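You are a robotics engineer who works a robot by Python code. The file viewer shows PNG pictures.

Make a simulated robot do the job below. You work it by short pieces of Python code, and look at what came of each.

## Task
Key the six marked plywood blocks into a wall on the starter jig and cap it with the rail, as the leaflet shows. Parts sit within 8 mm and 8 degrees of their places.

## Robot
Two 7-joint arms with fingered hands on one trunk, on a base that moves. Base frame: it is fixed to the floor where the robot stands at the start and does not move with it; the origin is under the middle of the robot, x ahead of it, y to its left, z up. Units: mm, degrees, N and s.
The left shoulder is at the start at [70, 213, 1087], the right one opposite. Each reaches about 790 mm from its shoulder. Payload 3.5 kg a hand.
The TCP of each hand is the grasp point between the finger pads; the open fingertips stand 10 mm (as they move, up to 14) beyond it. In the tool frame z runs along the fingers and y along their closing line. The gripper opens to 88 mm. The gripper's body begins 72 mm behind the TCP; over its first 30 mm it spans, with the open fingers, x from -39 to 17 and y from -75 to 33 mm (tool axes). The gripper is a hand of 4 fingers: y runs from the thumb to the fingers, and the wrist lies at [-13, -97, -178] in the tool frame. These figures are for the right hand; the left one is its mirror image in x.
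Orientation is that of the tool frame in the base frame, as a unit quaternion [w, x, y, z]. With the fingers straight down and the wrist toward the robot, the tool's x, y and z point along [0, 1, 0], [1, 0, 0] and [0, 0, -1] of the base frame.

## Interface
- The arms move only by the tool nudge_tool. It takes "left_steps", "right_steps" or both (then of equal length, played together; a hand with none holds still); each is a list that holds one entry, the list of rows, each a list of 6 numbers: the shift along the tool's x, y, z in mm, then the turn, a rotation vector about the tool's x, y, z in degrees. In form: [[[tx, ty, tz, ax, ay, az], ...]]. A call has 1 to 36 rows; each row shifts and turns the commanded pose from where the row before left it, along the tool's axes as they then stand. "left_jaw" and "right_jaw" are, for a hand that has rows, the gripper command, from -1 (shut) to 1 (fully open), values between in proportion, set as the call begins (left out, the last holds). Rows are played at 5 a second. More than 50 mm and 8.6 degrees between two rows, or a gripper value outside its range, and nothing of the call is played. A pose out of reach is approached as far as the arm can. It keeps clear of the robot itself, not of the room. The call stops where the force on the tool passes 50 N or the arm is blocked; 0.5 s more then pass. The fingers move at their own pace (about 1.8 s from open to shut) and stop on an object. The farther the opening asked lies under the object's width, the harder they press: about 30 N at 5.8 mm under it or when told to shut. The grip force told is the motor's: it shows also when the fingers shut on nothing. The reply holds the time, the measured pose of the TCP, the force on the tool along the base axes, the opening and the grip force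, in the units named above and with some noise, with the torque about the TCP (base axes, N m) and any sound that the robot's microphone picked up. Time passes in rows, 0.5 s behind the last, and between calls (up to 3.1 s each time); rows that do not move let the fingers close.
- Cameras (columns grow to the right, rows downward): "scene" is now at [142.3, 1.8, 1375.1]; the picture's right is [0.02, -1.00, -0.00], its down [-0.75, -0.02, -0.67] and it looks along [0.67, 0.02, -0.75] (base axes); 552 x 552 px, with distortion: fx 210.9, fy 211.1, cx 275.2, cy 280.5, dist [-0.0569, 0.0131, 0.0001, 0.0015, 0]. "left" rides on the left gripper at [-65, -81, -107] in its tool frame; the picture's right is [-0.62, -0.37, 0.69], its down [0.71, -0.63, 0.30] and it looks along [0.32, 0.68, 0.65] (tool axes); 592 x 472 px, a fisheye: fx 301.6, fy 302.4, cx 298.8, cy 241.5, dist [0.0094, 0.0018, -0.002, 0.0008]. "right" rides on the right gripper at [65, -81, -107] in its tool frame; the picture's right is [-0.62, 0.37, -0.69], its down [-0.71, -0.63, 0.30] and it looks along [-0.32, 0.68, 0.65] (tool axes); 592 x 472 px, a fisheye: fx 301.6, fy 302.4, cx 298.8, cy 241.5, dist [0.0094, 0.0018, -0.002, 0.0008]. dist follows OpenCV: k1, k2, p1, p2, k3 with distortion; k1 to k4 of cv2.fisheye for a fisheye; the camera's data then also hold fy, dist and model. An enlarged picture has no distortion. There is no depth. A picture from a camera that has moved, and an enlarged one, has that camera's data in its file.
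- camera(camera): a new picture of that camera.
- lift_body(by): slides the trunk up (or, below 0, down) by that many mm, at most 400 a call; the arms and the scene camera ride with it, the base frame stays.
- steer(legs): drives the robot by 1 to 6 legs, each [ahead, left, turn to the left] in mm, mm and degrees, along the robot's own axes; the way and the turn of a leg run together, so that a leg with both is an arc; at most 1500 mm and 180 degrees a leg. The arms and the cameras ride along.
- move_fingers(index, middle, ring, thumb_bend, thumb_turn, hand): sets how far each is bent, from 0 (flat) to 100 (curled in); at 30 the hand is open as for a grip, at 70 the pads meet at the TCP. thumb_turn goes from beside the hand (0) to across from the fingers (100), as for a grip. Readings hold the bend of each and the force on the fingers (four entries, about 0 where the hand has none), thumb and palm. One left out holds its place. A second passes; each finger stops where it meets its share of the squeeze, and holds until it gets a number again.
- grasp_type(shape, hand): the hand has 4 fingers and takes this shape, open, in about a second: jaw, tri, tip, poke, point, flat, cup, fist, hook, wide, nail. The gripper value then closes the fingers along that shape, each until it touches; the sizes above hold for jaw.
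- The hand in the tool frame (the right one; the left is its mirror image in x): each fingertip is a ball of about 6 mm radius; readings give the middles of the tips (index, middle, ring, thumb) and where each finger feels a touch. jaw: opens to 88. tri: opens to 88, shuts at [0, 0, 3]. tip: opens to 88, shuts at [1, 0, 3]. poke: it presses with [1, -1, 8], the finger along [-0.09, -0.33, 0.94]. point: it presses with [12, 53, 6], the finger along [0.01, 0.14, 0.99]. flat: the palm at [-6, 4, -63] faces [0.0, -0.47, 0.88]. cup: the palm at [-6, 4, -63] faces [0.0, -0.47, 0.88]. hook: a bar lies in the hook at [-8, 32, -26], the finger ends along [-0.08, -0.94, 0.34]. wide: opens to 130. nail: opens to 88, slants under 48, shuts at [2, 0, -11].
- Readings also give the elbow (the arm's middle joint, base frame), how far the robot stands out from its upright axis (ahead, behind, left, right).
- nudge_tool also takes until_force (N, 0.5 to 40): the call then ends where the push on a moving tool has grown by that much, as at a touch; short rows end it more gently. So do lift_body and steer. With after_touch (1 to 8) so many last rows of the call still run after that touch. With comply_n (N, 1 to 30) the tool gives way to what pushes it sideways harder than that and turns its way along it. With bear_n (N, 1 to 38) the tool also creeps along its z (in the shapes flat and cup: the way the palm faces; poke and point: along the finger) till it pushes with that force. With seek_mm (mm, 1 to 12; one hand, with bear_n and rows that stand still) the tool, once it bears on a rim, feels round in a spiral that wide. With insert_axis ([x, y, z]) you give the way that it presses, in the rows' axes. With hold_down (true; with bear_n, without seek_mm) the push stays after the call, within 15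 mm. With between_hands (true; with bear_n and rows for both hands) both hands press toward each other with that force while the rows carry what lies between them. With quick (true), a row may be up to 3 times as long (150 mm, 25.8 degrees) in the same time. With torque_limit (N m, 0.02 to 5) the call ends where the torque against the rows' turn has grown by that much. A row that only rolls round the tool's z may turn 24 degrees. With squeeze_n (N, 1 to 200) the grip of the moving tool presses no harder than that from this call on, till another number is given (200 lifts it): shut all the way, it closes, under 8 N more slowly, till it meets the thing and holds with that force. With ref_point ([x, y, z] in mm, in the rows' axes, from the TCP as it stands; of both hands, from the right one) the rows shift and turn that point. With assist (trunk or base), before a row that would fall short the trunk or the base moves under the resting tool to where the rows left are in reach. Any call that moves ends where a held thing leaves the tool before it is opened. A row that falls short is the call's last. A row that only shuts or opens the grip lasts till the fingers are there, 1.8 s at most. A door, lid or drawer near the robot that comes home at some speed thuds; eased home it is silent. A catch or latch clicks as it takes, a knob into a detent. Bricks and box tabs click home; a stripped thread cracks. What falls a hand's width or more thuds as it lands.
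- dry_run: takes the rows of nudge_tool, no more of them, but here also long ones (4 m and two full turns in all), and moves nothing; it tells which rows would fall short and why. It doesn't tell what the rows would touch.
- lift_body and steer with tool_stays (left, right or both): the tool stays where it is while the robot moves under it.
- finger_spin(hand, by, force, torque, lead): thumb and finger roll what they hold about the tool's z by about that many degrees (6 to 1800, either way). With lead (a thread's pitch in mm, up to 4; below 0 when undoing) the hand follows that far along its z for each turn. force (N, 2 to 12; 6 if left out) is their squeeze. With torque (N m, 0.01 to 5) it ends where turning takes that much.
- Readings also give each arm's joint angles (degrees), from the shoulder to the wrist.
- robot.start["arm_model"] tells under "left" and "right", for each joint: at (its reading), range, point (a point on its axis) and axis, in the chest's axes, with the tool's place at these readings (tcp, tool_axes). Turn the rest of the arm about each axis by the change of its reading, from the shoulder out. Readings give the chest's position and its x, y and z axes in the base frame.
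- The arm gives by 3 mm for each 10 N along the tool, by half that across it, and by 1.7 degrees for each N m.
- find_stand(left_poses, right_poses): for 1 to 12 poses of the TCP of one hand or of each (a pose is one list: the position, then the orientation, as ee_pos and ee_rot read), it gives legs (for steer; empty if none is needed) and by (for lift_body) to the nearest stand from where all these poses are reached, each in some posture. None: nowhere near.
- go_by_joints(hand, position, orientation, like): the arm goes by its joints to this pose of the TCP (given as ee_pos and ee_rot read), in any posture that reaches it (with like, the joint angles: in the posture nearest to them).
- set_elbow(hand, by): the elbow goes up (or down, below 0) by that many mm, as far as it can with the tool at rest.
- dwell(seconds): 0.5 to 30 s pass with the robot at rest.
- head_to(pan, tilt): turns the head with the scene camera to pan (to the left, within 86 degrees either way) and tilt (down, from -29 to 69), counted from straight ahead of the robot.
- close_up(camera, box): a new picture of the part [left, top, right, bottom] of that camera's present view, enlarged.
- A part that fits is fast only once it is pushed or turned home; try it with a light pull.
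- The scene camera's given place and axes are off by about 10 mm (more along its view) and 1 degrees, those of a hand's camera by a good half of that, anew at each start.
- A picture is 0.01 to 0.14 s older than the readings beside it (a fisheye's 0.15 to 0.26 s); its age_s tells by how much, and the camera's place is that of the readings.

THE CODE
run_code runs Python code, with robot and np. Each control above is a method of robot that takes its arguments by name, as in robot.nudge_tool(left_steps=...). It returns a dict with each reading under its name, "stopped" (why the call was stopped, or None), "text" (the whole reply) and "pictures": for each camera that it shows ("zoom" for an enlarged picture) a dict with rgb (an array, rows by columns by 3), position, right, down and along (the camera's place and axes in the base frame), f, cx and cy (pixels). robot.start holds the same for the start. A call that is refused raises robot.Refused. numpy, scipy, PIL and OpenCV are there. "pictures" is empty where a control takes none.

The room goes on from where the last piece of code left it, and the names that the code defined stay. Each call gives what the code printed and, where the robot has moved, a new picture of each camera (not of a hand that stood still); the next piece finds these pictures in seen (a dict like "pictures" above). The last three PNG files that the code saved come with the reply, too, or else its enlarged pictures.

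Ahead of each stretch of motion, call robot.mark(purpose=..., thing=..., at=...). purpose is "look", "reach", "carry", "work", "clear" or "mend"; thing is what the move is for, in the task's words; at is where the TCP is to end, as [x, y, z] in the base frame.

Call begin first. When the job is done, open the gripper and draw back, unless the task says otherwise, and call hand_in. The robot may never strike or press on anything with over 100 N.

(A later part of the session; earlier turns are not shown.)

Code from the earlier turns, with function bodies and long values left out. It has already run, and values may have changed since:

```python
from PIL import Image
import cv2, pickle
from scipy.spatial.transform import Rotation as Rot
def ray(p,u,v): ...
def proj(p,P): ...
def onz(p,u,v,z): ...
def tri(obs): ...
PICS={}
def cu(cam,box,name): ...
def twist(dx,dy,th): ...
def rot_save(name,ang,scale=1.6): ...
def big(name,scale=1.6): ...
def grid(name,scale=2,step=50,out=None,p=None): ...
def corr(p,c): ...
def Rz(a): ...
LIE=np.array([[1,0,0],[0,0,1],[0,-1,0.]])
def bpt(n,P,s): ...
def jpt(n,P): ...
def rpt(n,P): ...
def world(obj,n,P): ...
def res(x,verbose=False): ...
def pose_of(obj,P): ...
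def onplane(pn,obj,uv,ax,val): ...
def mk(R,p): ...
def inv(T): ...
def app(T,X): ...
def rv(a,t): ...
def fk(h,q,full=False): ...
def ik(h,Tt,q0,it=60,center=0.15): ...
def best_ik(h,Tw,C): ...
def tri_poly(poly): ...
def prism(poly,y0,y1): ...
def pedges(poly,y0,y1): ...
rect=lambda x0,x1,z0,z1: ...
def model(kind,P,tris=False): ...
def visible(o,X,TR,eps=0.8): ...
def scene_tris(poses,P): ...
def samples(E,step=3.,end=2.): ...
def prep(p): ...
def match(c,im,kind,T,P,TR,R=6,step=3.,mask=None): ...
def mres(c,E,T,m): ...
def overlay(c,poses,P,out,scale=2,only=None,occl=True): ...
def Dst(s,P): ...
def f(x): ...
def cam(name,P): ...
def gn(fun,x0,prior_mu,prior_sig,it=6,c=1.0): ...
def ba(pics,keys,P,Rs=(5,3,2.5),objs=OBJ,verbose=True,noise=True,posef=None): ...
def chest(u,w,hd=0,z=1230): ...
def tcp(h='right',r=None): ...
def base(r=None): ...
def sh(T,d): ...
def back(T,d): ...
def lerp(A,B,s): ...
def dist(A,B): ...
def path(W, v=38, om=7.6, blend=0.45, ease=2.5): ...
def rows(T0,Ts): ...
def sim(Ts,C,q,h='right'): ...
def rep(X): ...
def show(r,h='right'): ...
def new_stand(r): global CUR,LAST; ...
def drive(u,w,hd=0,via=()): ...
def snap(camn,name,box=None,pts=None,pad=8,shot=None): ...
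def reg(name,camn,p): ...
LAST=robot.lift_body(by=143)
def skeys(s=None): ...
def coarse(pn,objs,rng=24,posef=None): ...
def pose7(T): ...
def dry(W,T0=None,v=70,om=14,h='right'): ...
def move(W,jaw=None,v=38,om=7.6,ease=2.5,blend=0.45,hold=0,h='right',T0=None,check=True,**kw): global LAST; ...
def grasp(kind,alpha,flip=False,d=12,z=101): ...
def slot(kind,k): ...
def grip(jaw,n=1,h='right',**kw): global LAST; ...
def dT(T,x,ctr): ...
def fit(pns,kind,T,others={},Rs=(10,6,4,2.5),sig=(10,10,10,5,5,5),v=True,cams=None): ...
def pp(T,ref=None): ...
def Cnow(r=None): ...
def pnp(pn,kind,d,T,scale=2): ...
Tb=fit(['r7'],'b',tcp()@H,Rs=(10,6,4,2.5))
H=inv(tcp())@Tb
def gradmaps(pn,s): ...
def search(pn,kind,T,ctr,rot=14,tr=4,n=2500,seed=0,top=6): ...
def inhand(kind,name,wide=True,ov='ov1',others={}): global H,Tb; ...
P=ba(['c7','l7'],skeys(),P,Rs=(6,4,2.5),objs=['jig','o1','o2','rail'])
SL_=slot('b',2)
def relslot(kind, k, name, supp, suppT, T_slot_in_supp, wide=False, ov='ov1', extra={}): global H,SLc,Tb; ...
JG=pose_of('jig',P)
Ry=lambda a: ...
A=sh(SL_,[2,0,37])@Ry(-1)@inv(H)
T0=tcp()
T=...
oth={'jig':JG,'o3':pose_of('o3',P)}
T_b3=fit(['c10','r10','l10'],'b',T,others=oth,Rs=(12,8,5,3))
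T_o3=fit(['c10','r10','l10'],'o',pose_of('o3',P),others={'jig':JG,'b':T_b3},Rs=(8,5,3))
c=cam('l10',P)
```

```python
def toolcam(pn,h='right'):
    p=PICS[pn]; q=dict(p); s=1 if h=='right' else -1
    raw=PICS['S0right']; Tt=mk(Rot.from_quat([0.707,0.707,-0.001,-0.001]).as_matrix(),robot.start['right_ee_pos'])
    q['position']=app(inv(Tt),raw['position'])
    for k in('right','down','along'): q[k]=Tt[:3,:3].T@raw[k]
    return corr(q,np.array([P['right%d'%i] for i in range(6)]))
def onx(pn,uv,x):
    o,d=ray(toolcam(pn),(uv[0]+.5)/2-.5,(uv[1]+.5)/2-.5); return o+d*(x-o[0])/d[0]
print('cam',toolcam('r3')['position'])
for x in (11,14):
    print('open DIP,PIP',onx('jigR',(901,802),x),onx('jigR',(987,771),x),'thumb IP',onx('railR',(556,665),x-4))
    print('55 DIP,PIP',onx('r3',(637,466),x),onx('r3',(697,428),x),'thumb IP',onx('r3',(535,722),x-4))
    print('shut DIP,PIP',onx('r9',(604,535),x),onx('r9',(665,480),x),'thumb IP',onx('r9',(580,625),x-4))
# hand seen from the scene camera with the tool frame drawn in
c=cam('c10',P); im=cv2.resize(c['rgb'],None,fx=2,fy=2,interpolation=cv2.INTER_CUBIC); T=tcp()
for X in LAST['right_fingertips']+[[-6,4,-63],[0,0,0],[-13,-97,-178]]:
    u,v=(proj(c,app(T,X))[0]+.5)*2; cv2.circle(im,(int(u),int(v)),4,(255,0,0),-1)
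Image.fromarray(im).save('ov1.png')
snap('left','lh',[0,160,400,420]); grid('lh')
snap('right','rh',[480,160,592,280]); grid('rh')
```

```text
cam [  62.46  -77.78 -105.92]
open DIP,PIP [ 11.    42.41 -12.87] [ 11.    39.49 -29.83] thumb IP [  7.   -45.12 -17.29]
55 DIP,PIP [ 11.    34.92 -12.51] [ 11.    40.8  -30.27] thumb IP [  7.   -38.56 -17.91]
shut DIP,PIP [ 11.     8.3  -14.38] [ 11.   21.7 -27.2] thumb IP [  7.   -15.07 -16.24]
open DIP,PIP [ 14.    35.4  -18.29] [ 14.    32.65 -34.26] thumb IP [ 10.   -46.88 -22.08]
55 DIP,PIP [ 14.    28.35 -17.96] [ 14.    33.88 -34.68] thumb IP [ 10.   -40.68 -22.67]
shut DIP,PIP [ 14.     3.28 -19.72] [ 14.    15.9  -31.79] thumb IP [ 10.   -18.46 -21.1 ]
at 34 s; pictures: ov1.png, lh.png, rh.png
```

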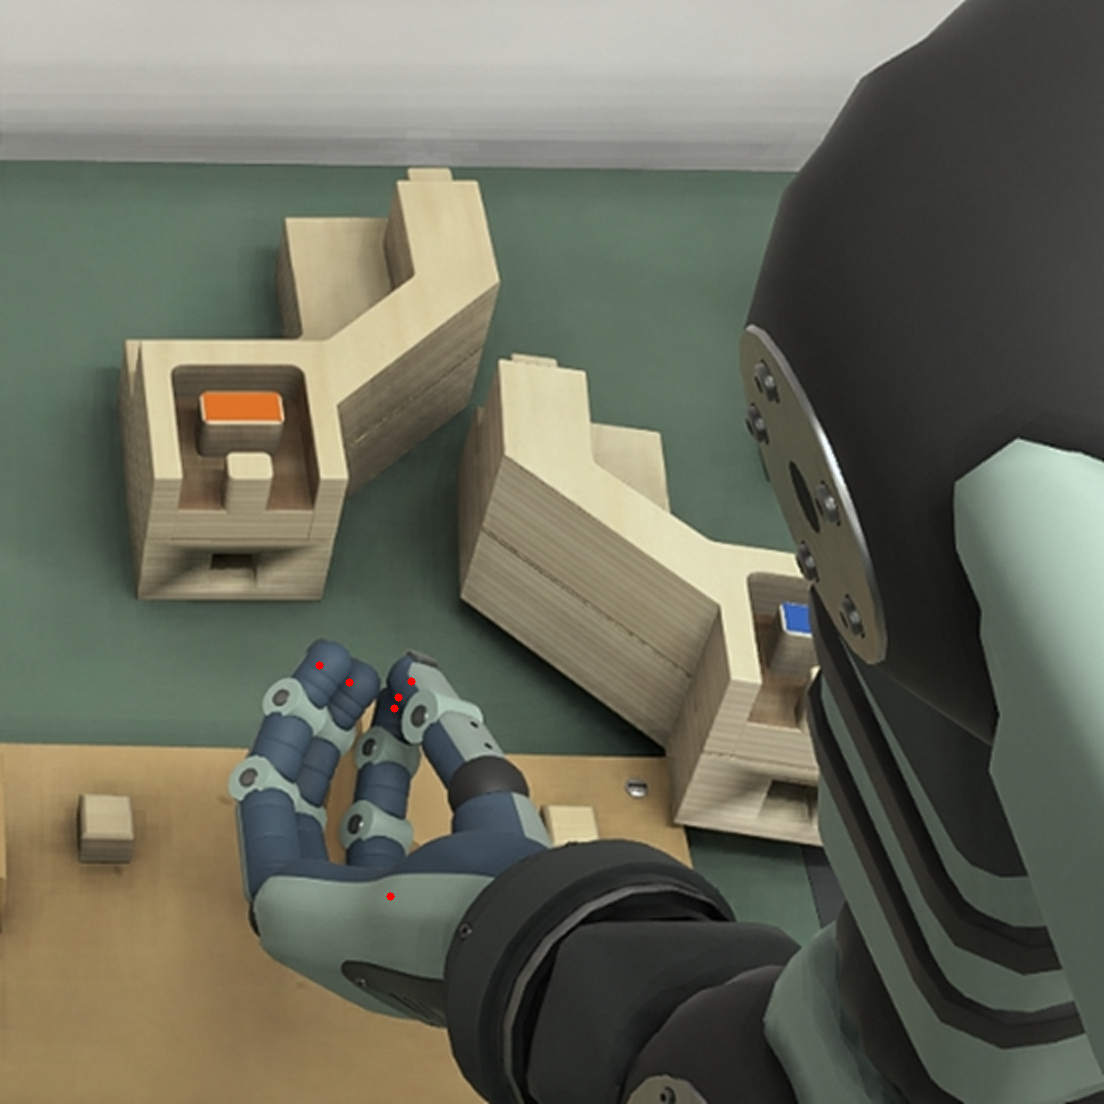

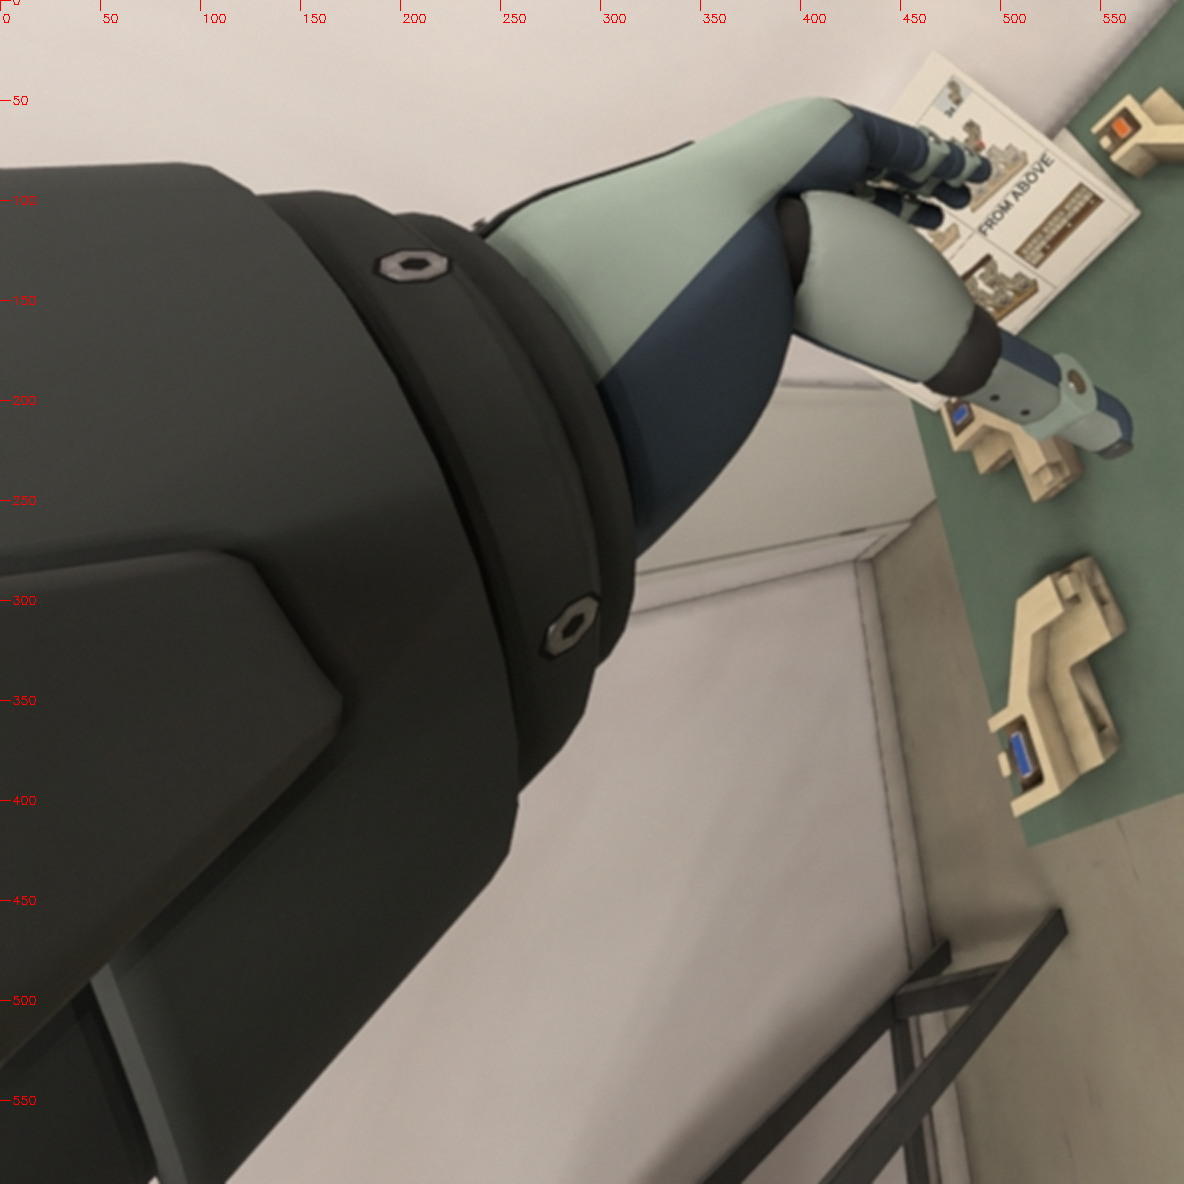

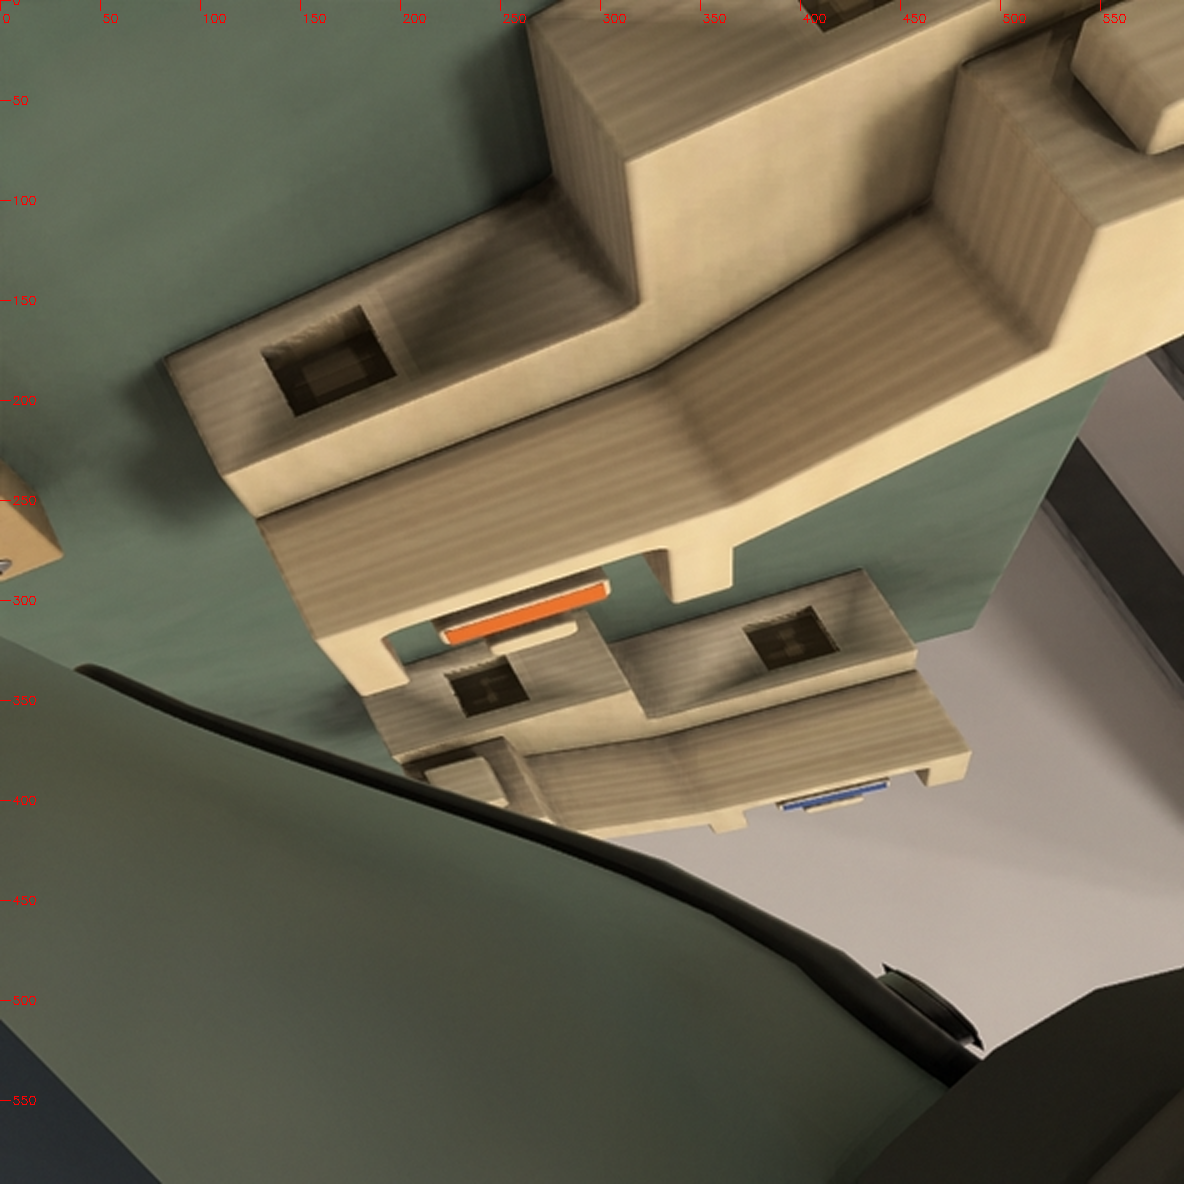

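```python
def onx_w(pn,uv,x,T,scale=2):
    o,d=ray(cam(pn,P),(uv[0]+.5)/scale-.5,(uv[1]+.5)/scale-.5); o=app(inv(T),o); d=T[:3,:3].T@d; return (o+d*(x-o[0])/d[0]).round(1)
T=tcp(); print('view dir in tool',T[:3,:3].T@(T[:3,3]-cam('c10',P)['position']))
for n,uv,x in [('ring DIP',(281,697),-29),('ring PIP',(248,778),-29),('ring MCP',(262,915),-25),('ring base',(272,875),-23),('palm',(340,878),-28),('palm2',(400,868),-25),('thenar',(450,835),-15),('idx DIP',(371,747),-1),('idx PIP',(356,824),-1),('idx base',(374,865),5),('th IP',(420,716),-7),('th MCP',(488,790),0)]:
    print(n,onx_w('c10',uv,x,T))
for n,a,b in [('idx DIP',(604,535),(371,747)),('idx PIP',(665,480),(356,824))]: print(n,onx('r9',a,10),onx('r9',a,11))
# earlier scene views with the hand at 55 mm and on the block
Image.fromarray(cv2.resize(PICS['c3a']['rgb'],None,fx=2,fy=2,interpolation=cv2.INTER_CUBIC)).save('ov1.png')
im=PICS['r3']['rgb'][170:400,220:480]; Image.fromarray(cv2.resize(im,None,fx=4,fy=4,interpolation=cv2.INTER_CUBIC)).save('ov2.png')
snap('left','lh2',[470,70,560,160]); grid('lh2')
```

```text
view dir in tool [452.14 366.9  477.61]
ring DIP [-29.   13.5  -8.1]
ring PIP [-29.   26.2 -26.7]
ring MCP [-25.   28.  -65.6]
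ring base [-23.   25.8 -53.9]
palm [-28.   -0.  -70.9]
palm2 [-25.  -15.6 -74.8]
thenar [-15.  -23.  -64.2]
idx DIP [ -1.    9.6 -11.2]
idx PIP [ -1.   16.7 -31.8]
idx base [  5.   17.2 -41.2]
th IP [ -7.  -11.7 -17.2]
th MCP [  0.  -23.9 -43.5]
idx DIP [ 10.     9.97 -12.6 ] [ 11.     8.3  -14.38]
idx PIP [ 10.    23.64 -25.67] [ 11.   21.7 -27.2]
at 34 s; pictures: ov1.png, ov2.png, lh2.png
```

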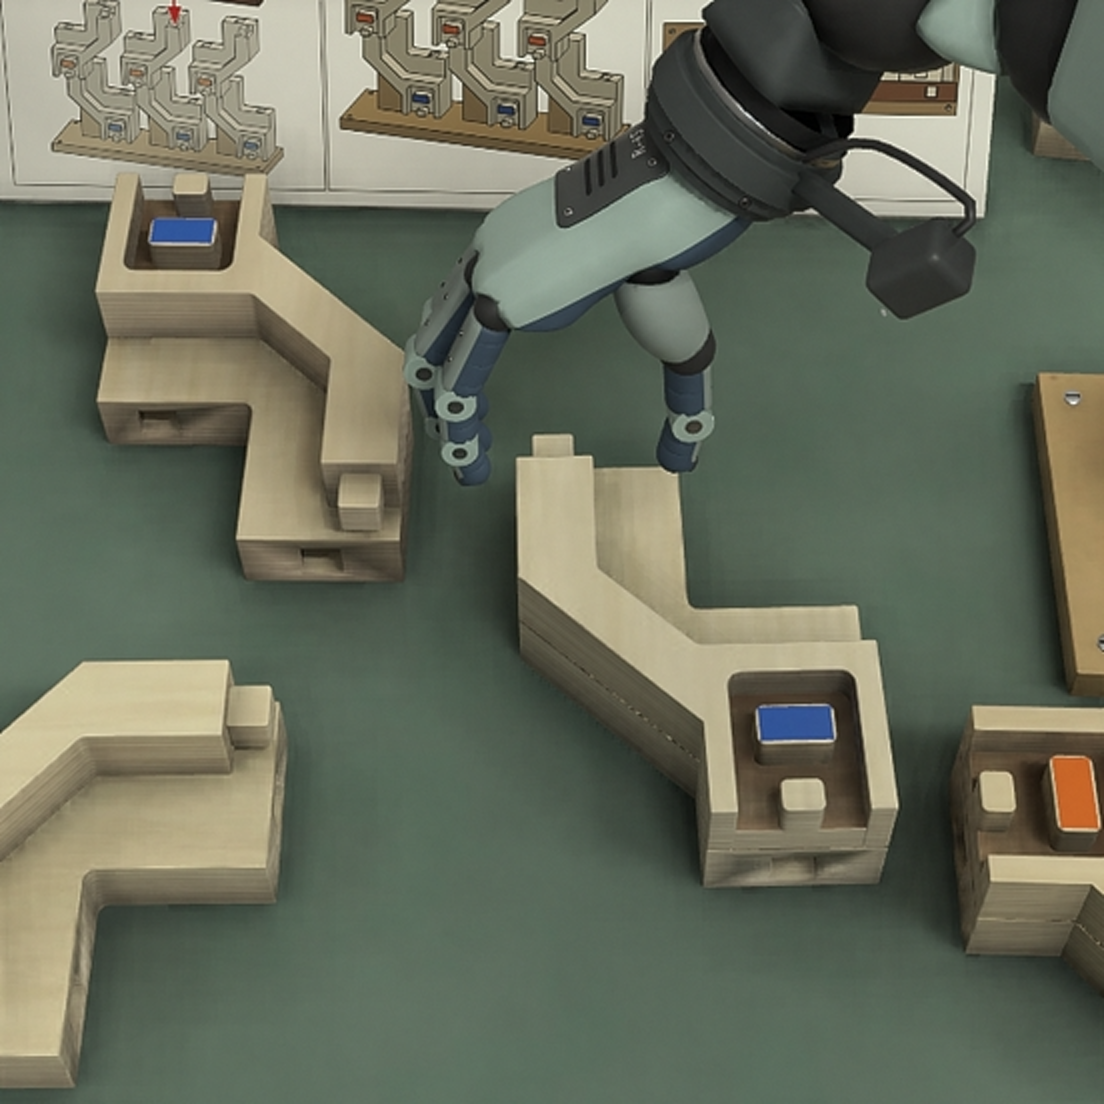

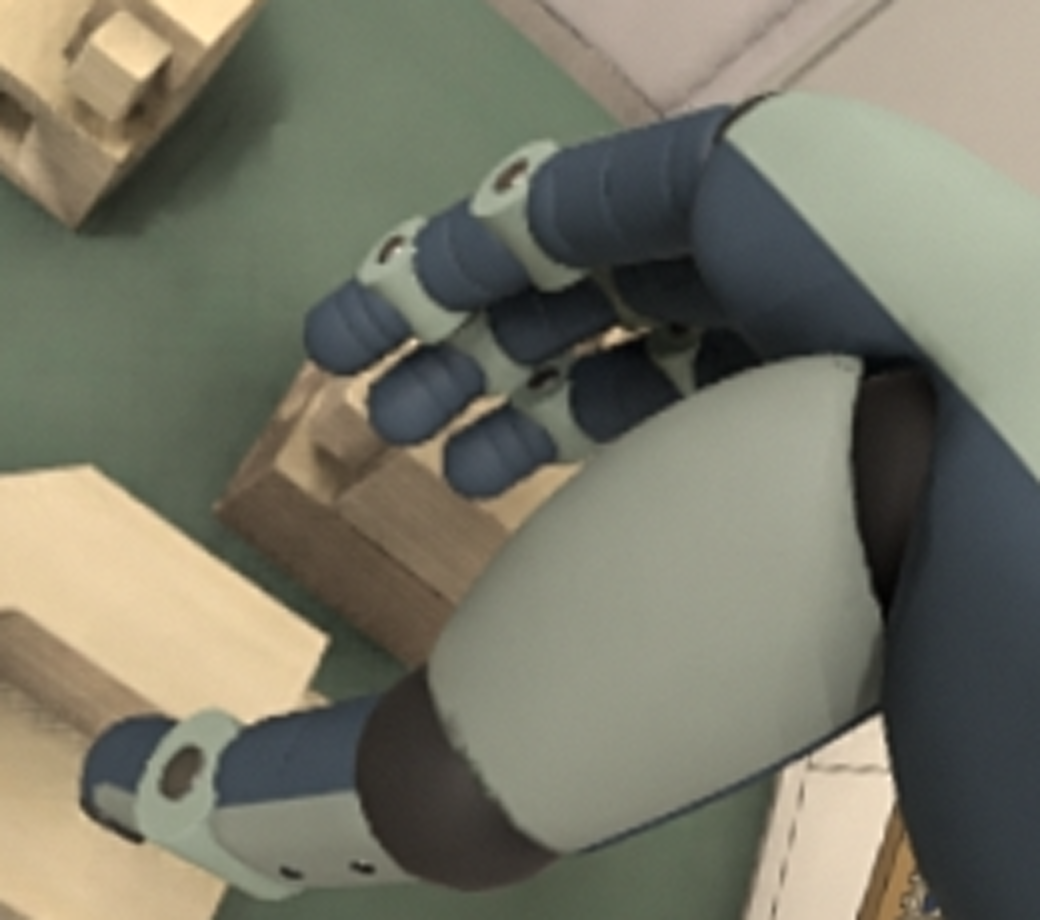

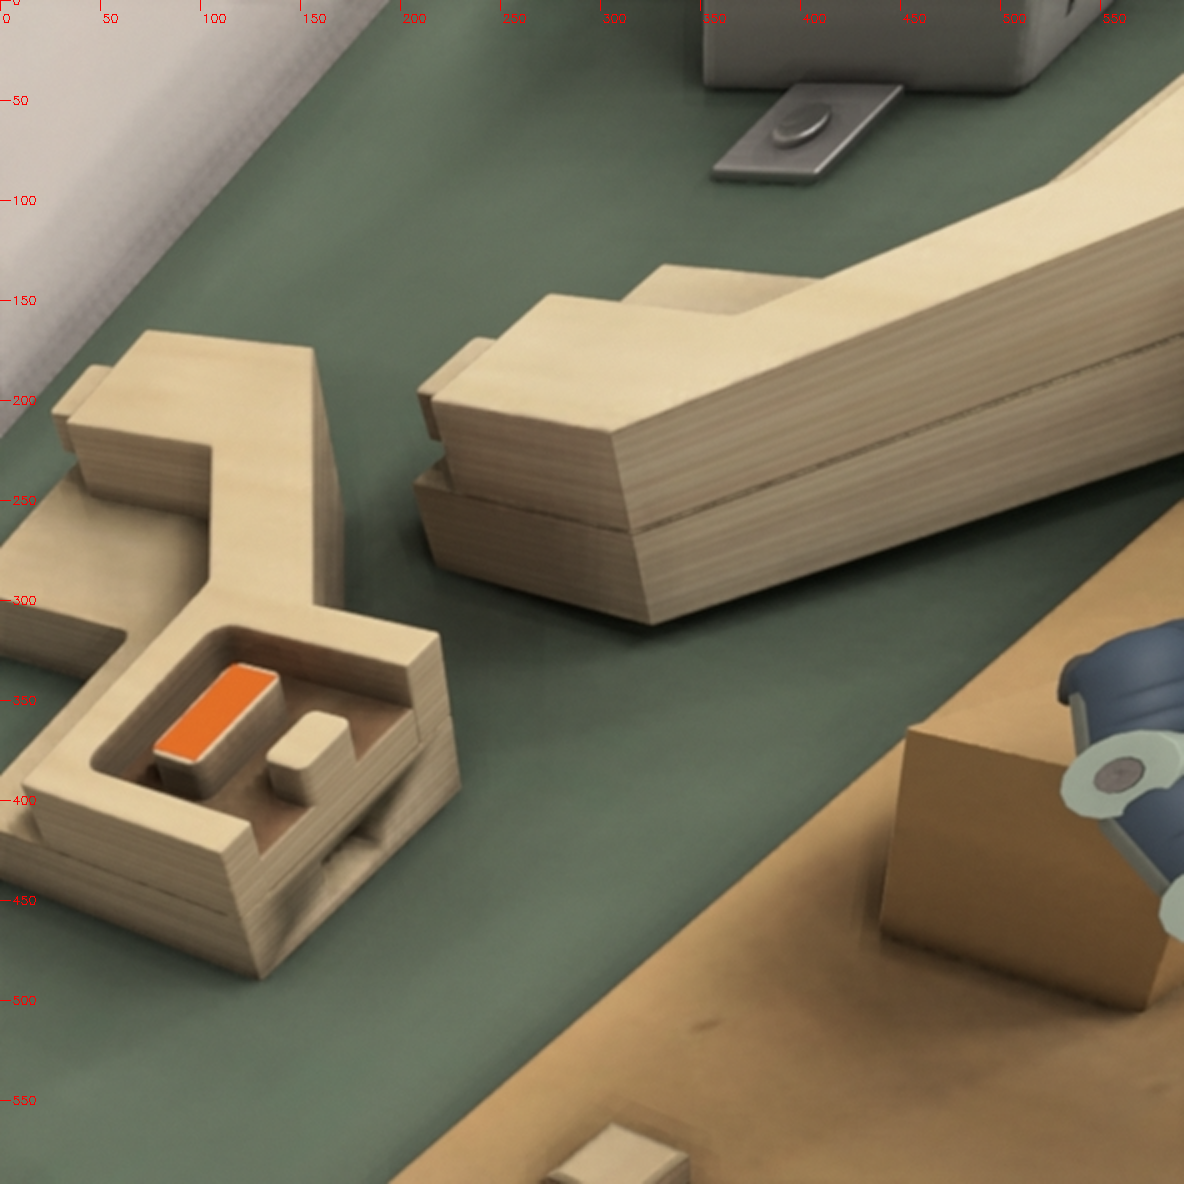

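```python
def camT(c): return mk(np.stack([c['right'],c['down'],c['along']],1),c['position'])
MOUNT=inv(tcp())@camT(cam('r9',P))
T3=camT(cam('r3',P))@inv(MOUNT); print(T3[:3,3])
print('view dir in tool',T3[:3,:3].T@(T3[:3,3]-cam('c3a',P)['position']))
for n,uv,x in [('idx tip',(471,466),5),('idx DIP',(459,452),11),('idx PIP',(455,406),11),('idx MCP',(490,312),10),('prox inner lo',(476,400),6),('prox inner hi',(506,335),6),('palm',(525,332),8),('palm',(560,326),6),('palm',(612,292),3),('th tip',(678,455),0),('th IP',(692,426),7),('th MCP',(693,355),2),('thenar',(618,300),-3),('thenar',(635,335),-3),('thenar',(665,360),-1),('ring PIP',(421,374),-17),('cam',(920,270),65),('cam lo',(905,318),70)]:
    print(n,onx_w('c3a',uv,x,T3))
```

```text
[-292.96  -63.61  905.93]
view dir in tool [-549.53  -10.3   488.01]
idx tip [ 5.  32.3  1.6]
idx DIP [ 11.   35.8 -10. ]
idx PIP [ 11.   36.4 -29.7]
idx MCP [ 10.   24.2 -66.8]
prox inner lo [  6.   29.8 -27.8]
prox inner hi [  6.   19.4 -54.4]
palm [  8.   13.4 -57. ]
palm [  6.    2.3 -57.6]
palm [  3.  -14.2 -68.4]
th tip [  0.  -36.7   2.9]
th IP [  7.  -40.4 -15.8]
th MCP [  2.  -40.4 -41.5]
thenar [ -3.  -16.4 -60.5]
thenar [ -3.  -21.9 -46.2]
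thenar [ -1.  -31.6 -37.2]
ring PIP [-17.   48.6 -20.1]
cam [  65.   -96.6 -121.6]
cam lo [  70.   -92.8 -108.8]
at 34 s; pictures: none, as the robot has not moved
```

```python
snap('scene','cfull'); c=cam('cfull',P)
for n,uv in dict(legR=(383,404),legR2=(390,406),legL=(186,398),legL2=(189,396),crossR=(420,388)).items(): print(n,onz(c,*uv,0))
for z in (0,150,300): print('base front',onz(c,283,421,z)-[*base()[:2,3],0],'side',onz(c,233,455,z)-[*base()[:2,3],0])
snap('scene','cleg',[225,360,440,470]); grid('cleg')
def pgrasp(kind,alpha,d=37,z=101.5,thumb_outer=True):
    s=1 if kind=='b' else -1
    a=np.radians(alpha); zt=np.array([0,np.cos(a),-np.sin(a)]); yt=np.array([1.,0,0])*s*(1 if thumb_outer else -1)
    return mk(np.stack([np.cross(yt,zt),yt,zt],1),[(P['xb']+P['xl'])/2*s,-P['L']+d,z])
for al in (0,10):
  for z in (1100,1170,1230):
    s=''
    for u in (250,330,410):
        for w in (-520,-480,-440):
            b=best_ik('left',T_b3@pgrasp('b',al),chest(u,w,0,z)); s+=' (%d,%d):%d'%(u,w,b[0])
    print(al,z,s,b[1].round())
print(robot.find_stand(left_poses=[pose7(x) for x in (T_b3@pgrasp('b',0),back(T_b3@pgrasp('b',0),70))])['text'],base()[:2,3])
```

```text
legR [ 710.53 -217.85    0.  ]
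legR2 [ 752.4  -228.67    0.  ]
legL [-567.33 -230.6     0.  ]
legL2 [-550.68 -217.51    0.  ]
crossR [ 986.48 -117.96    0.  ]
base front [  5.08 293.99   0.  ] side [-276.62  113.      0.  ]
base front [  3.33 278.22 150.  ] side [-250.59  115.08  150.  ]
base front [  1.58 262.45 300.  ] side [-224.56  117.16  300.  ]
0 1100  (250,-520):-53 (250,-480):-14 (250,-440):19 (330,-520):-35 (330,-480):18 (330,-440):30 (410,-520):-31 (410,-480):27 (410,-440):38 [104.  16.  32.  57.   2. -64. -98.]
0 1170  (250,-520):-67 (250,-480):-29 (250,-440):15 (330,-520):-50 (330,-480):-13 (330,-440):27 (410,-520):-42 (410,-480):-7 (410,-440):35 [ 93.  13.  30.  48.  -4. -63. -97.]
0 1230  (250,-520):-83 (250,-480):-48 (250,-440):-12 (330,-520):-63 (330,-480):-31 (330,-440):22 (410,-520):-61 (410,-480):-26 (410,-440):30 [ 80.   9.  30.  32.  -8. -66. -97.]
10 1100  (250,-520):-79 (250,-480):-45 (250,-440):-7 (330,-520):-64 (330,-480):-28 (330,-440):24 (410,-520):-59 (410,-480):-23 (410,-440):33 [ 95.  10.  31.  38.  -6. -81. -85.]
10 1170  (250,-520):-90 (250,-480):-60 (250,-440):-23 (330,-520):-79 (330,-480):-42 (330,-440):-6 (410,-520):-73 (410,-480):-35 (410,-440):13 [ 79.   4.  33.  16.  -1. -87. -93.]
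10 1230  (250,-520):-111 (250,-480):-73 (250,-440):-43 (330,-520):-97 (330,-480):-62 (330,-440):-23 (410,-520):-90 (410,-480):-55 (410,-440):-19 [ 70.   1.  34.   7.  -0. -86. -97.]
legs: [[375.0, -150.0, 0.0]]
by: 0.0 [  67.29 -622.58]
at 34 s; pictures: scene, cleg.png
```

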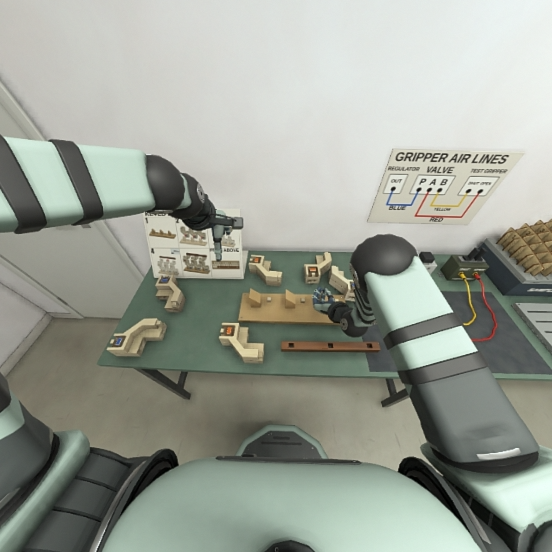

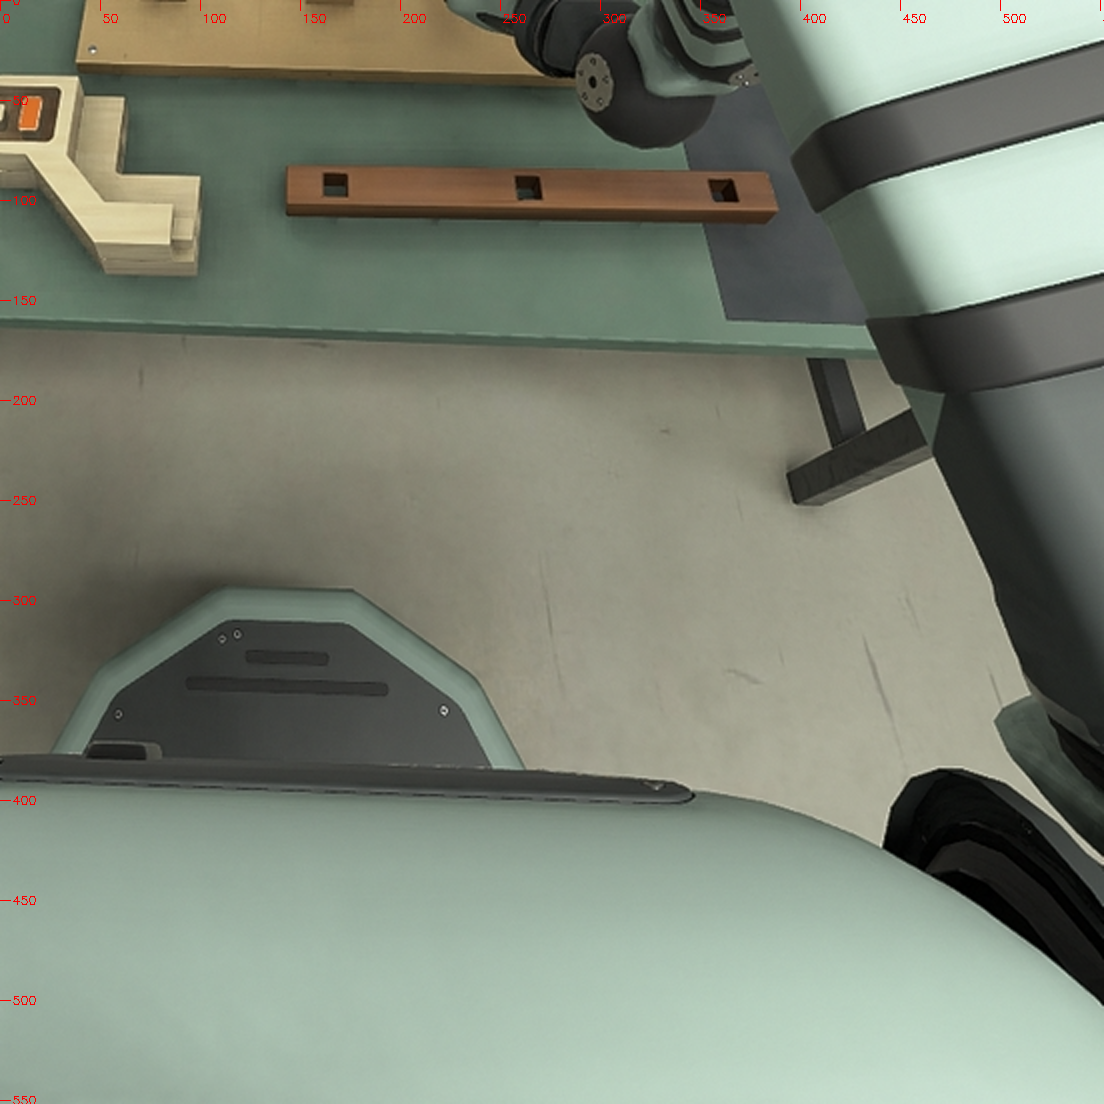

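```python
NEUT=np.array([[-1,0,0],[0,1,0],[0,0,-1.]])
for u,w in [(380,-430),(390,-410),(420,-410),(390,-390)]:
    G=pgrasp('b',5,z=104); b=best_ik('left',T_b3@G,chest(u,w)); b2=best_ik('left',back(T_b3@G,70),chest(u,w)); print(u,w,round(b[0]),b[1].round(),round(b2[0]))
B=base()[:2,3]; T0=tcp(); Tn=mk(NEUT,[B[0]+290,B[1]+450,1110])
robot.mark(purpose='mend',thing='fallen blue block',at=rep(Tn[:3,3]))
r=move([sh(lerp(T0,Tn,0.25),[0,-10,45]),Tn],jaw=0.8,v=35,om=8)
if r: r=drive(400,-410)
```

```text
380 -430 16 [ 75.   2.  33.  18.  -3. -75. -96.] 28
390 -410 32 [ 83.   9.  31.  41.  -4. -64. -96.] 33
420 -410 35 [ 84.  12.  29.  41.  -6. -65. -96.] 36
390 -390 34 [ 88.  11.  30.  52.  -3. -57. -97.] 36
t 38.3 stop: None | tcp [ 360.52 -173.85 1111.7 ] F [0.61 1.04 0.3 ] Tq [ 0.01 -0.01  0.  ] w 80.2 gf 0.0
  fingers [0.0, 0.1, 0.1, 0.0, 0.1, 0.1] tips [[5.0, 42.8, 4.5], [-8.4, 45.7, 3.4], [-23.1, 46.1, -0.1], [-1.5, -46.6, 1.9]] q [170.2, 13.2, -16.1, 130.6, -2.6, -0.8, -19.6] chest z 1230.0
   ["right joints allow a turn about the tool's z of: [240.0, -210.0]"]
  rows 21 err to goal [ 3.23 -1.27  1.7 ] 0.36
[[206.2, -336.8, 0.0]] -> [ 406.93 -408.6 ] hd 1.290816047704169
t 41.4 stop: None | tcp [ 699.13   42.78 1110.9 ] F [0.35 0.27 1.  ] Tq [ 0.01 -0.03  0.01] w 80.2 gf 0.2
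  fingers [0.1, 0.1, 0.0, 0.0, 0.0, 0.1] tips [[5.0, 42.8, 4.5], [-8.4, 45.7, 3.4], [-23.1, 46.1, -0.1], [-1.5, -46.6, 1.9]] q [170.2, 13.2, -16.1, 130.6, -2.6, -0.8, -19.7] chest z 1229.3
at 41 s; pictures: scene, right, left
```

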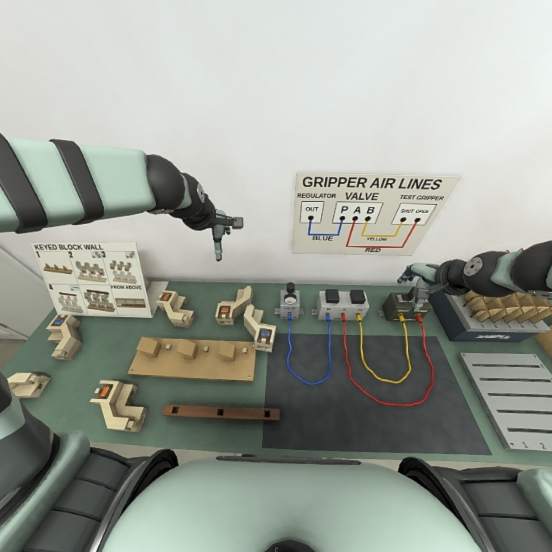

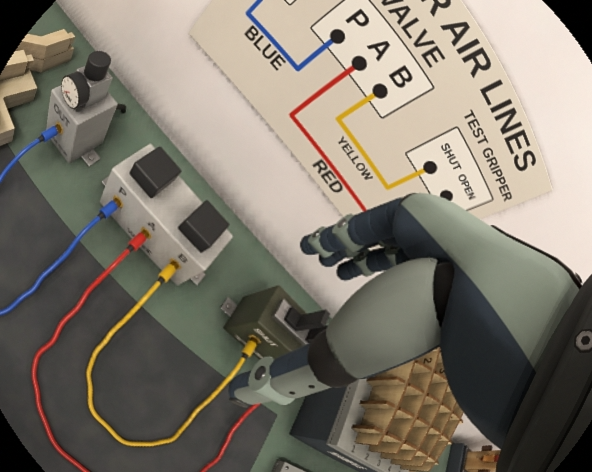

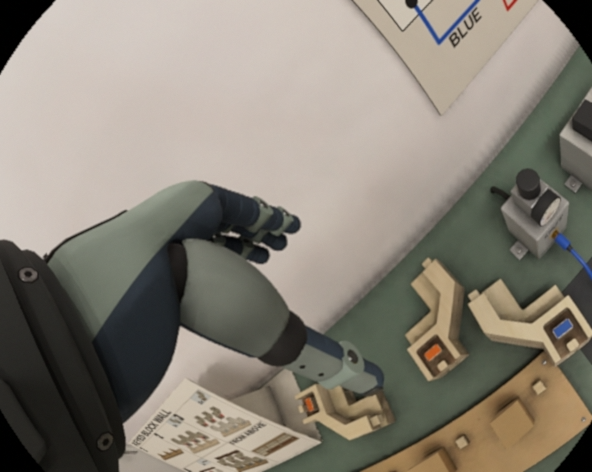

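```python
snap('scene','c11',[120,275,295,425]); snap('scene','c11b',[205,275,295,365]); snap('left','l11',[395,245,592,445]); snap('left','l11r')
coarse('c11',['jig','o3','o2','rail'])
P=ba(['c11','c11b','l11','l11r'],skeys(),P,Rs=(6,4,2.5),objs=['jig','o2','o3','rail']); print([round(P[k],2) for k in skeys()], base()[:2,3])
oth={'jig':JG,'o3':pose_of('o3',P)}
Ta=fit(['c11b'],'b',T_b3,others=oth,Rs=(10,6,4,2.5)); print(pp(Ta,T_b3))
Ta=fit(['l11'],'b',T_b3,others=oth,Rs=(10,6,4,2.5)); print(pp(Ta,T_b3))
T_b3=fit(['c11b','l11'],'b',Ta,others=oth,Rs=(6,4,2.5)); print(T_b3)
overlay(cam('l11',P),{'b':T_b3,**oth},P,'ov1')
G=pgrasp('b',5,z=104); Tg=T_b3@G
print(dry([back(Tg,170),back(Tg,70),Tg],h='left'))
```

```text
coarse 2.0 0.0 0
c11 ['jig 0.16(744)', 'o2 0.14(323)', 'o3 0.37(287)', 'rail 0.24(300)']
c11b ['jig 0.52(195)', 'o3 0.53(289)']
l11 ['jig 0.27(710)', 'o2 0.27(262)', 'o3 0.29(305)', 'rail 0.46(136)']
l11r ['jig 0.30(270)', 'o2 0.33(184)', 'o3 0.35(190)']
[np.float64(3.4), np.float64(-5.15), np.float64(-0.03)] [ 408.85 -408.36]
fit b dx [ 2.12 -1.05  0.83  0.31  1.71 -0.19] sd [0.07 0.26 0.49 0.09 0.08 0.04] [('c11b', 499, 518, 0.16)]
d [ 2.01 -1.17 -0.45] rot [ 0.31  1.71 -0.19]
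fit b dx [ 1.49 -0.82  1.16  0.41  1.61 -0.27] sd [0.07 0.06 0.47 0.15 0.19 0.07] [('l11', 475, 485, 0.17)]
d [ 1.24 -0.98 -0.23] rot [ 0.41  1.61 -0.27]
fit b dx [ 0.44  0.03 -0.89 -0.02  0.06  0.1 ] sd [0.04 0.06 0.14 0.08 0.08 0.03] [('c11b', 505, 518, 0.24), ('l11', 474, 485, 0.37)]
[[  0.99  -0.07   0.12 334.61]
 [ -0.13  -0.14   0.98   7.86]
 [ -0.06  -0.99  -0.15 850.25]
 [  0.     0.     0.     1.  ]]
10 rows: every row is in reach
at 41 s; pictures: scene, ov1.png
```

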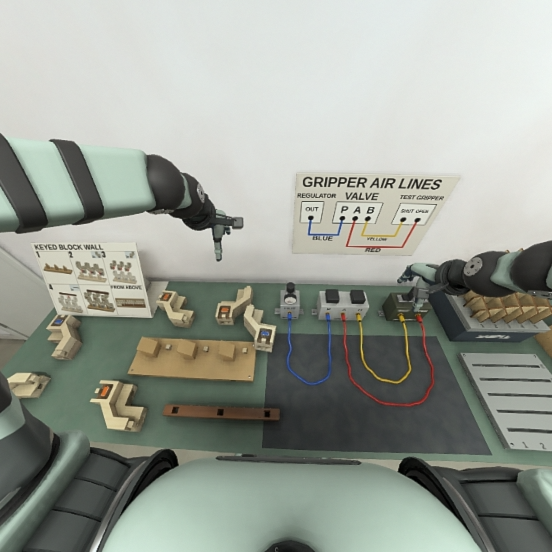

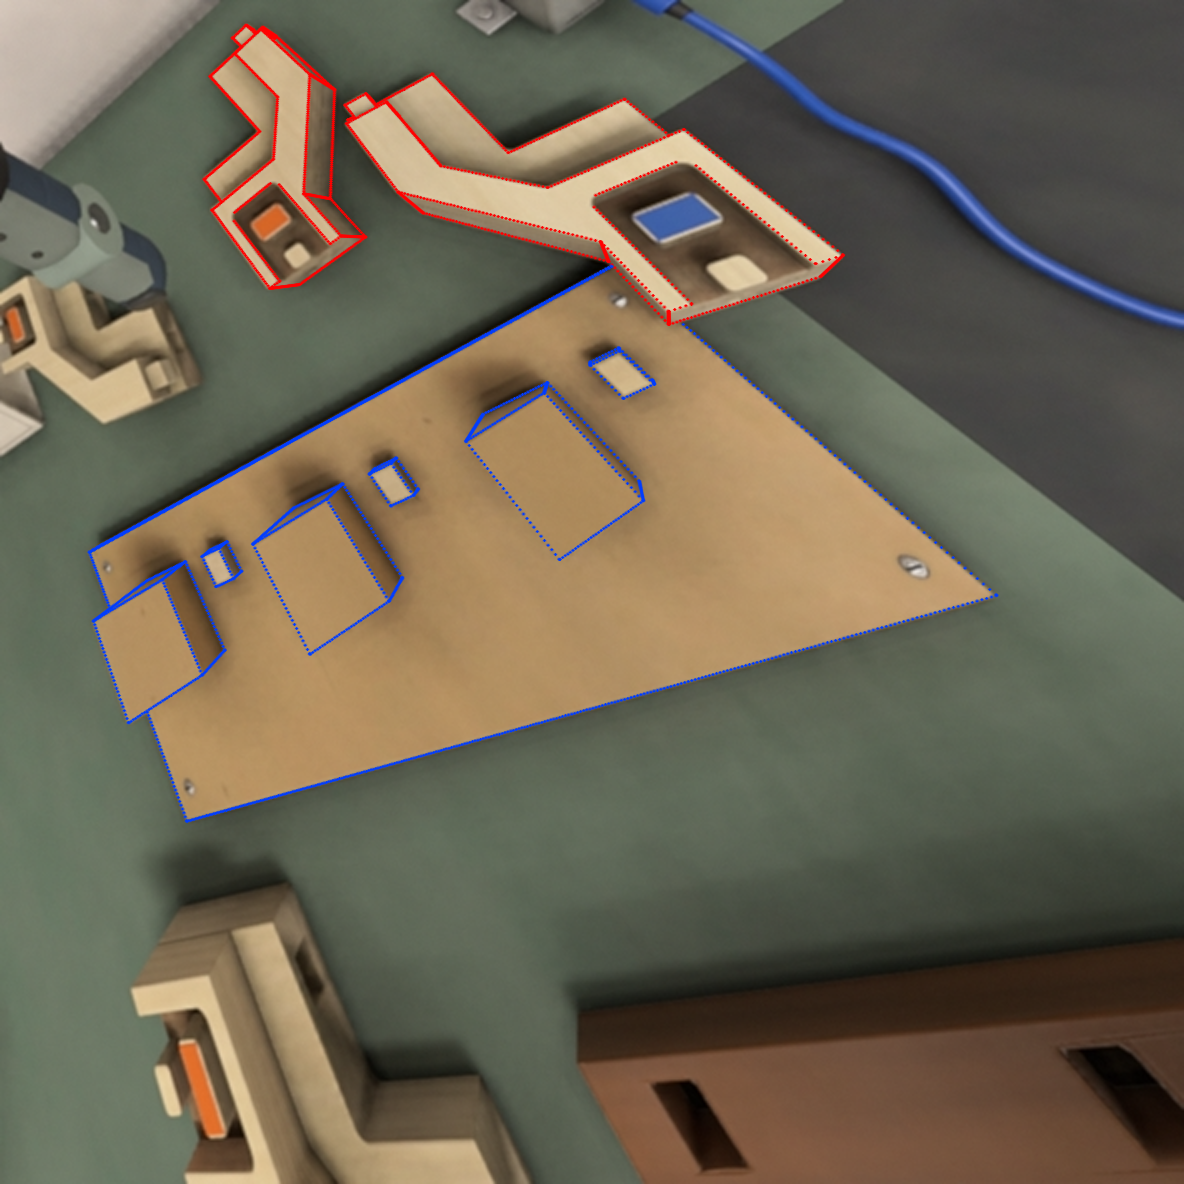

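```python
robot.mark(purpose='mend',thing='fallen blue block',at=rep(Tg[:3,3]))
r=move([back(Tg,175),back(Tg,72)],jaw=0.8,h='left')
snap('left','l12'); snap('scene','c12',[190,255,300,365])
```

```text
t 45.8 stop: None | tcp [294.77 132.83 902.3 ] F [-0.54  0.71  0.  ] Tq [-0.01  0.02  0.  ] w 80.0 gf 0.0
  fingers [0.0, 0.0, 0.1, 0.0, 0.0, 0.0] tips [[-4.3, 46.0, 3.9], [9.2, 46.1, 3.1], [23.9, 45.6, -0.6], [-0.4, -46.6, 1.9]] q [95.6, 9.3, 23.3, 49.3, -16.7, -65.0, -82.1] chest z 1229.4
   ["left joints allow a turn about the tool's z of: [10.0, -160.0]"]
  rows 17 err to goal [ 1.15 -0.34  2.12] 0.32
at 46 s; pictures: scene, left, 148_zoom.png
```

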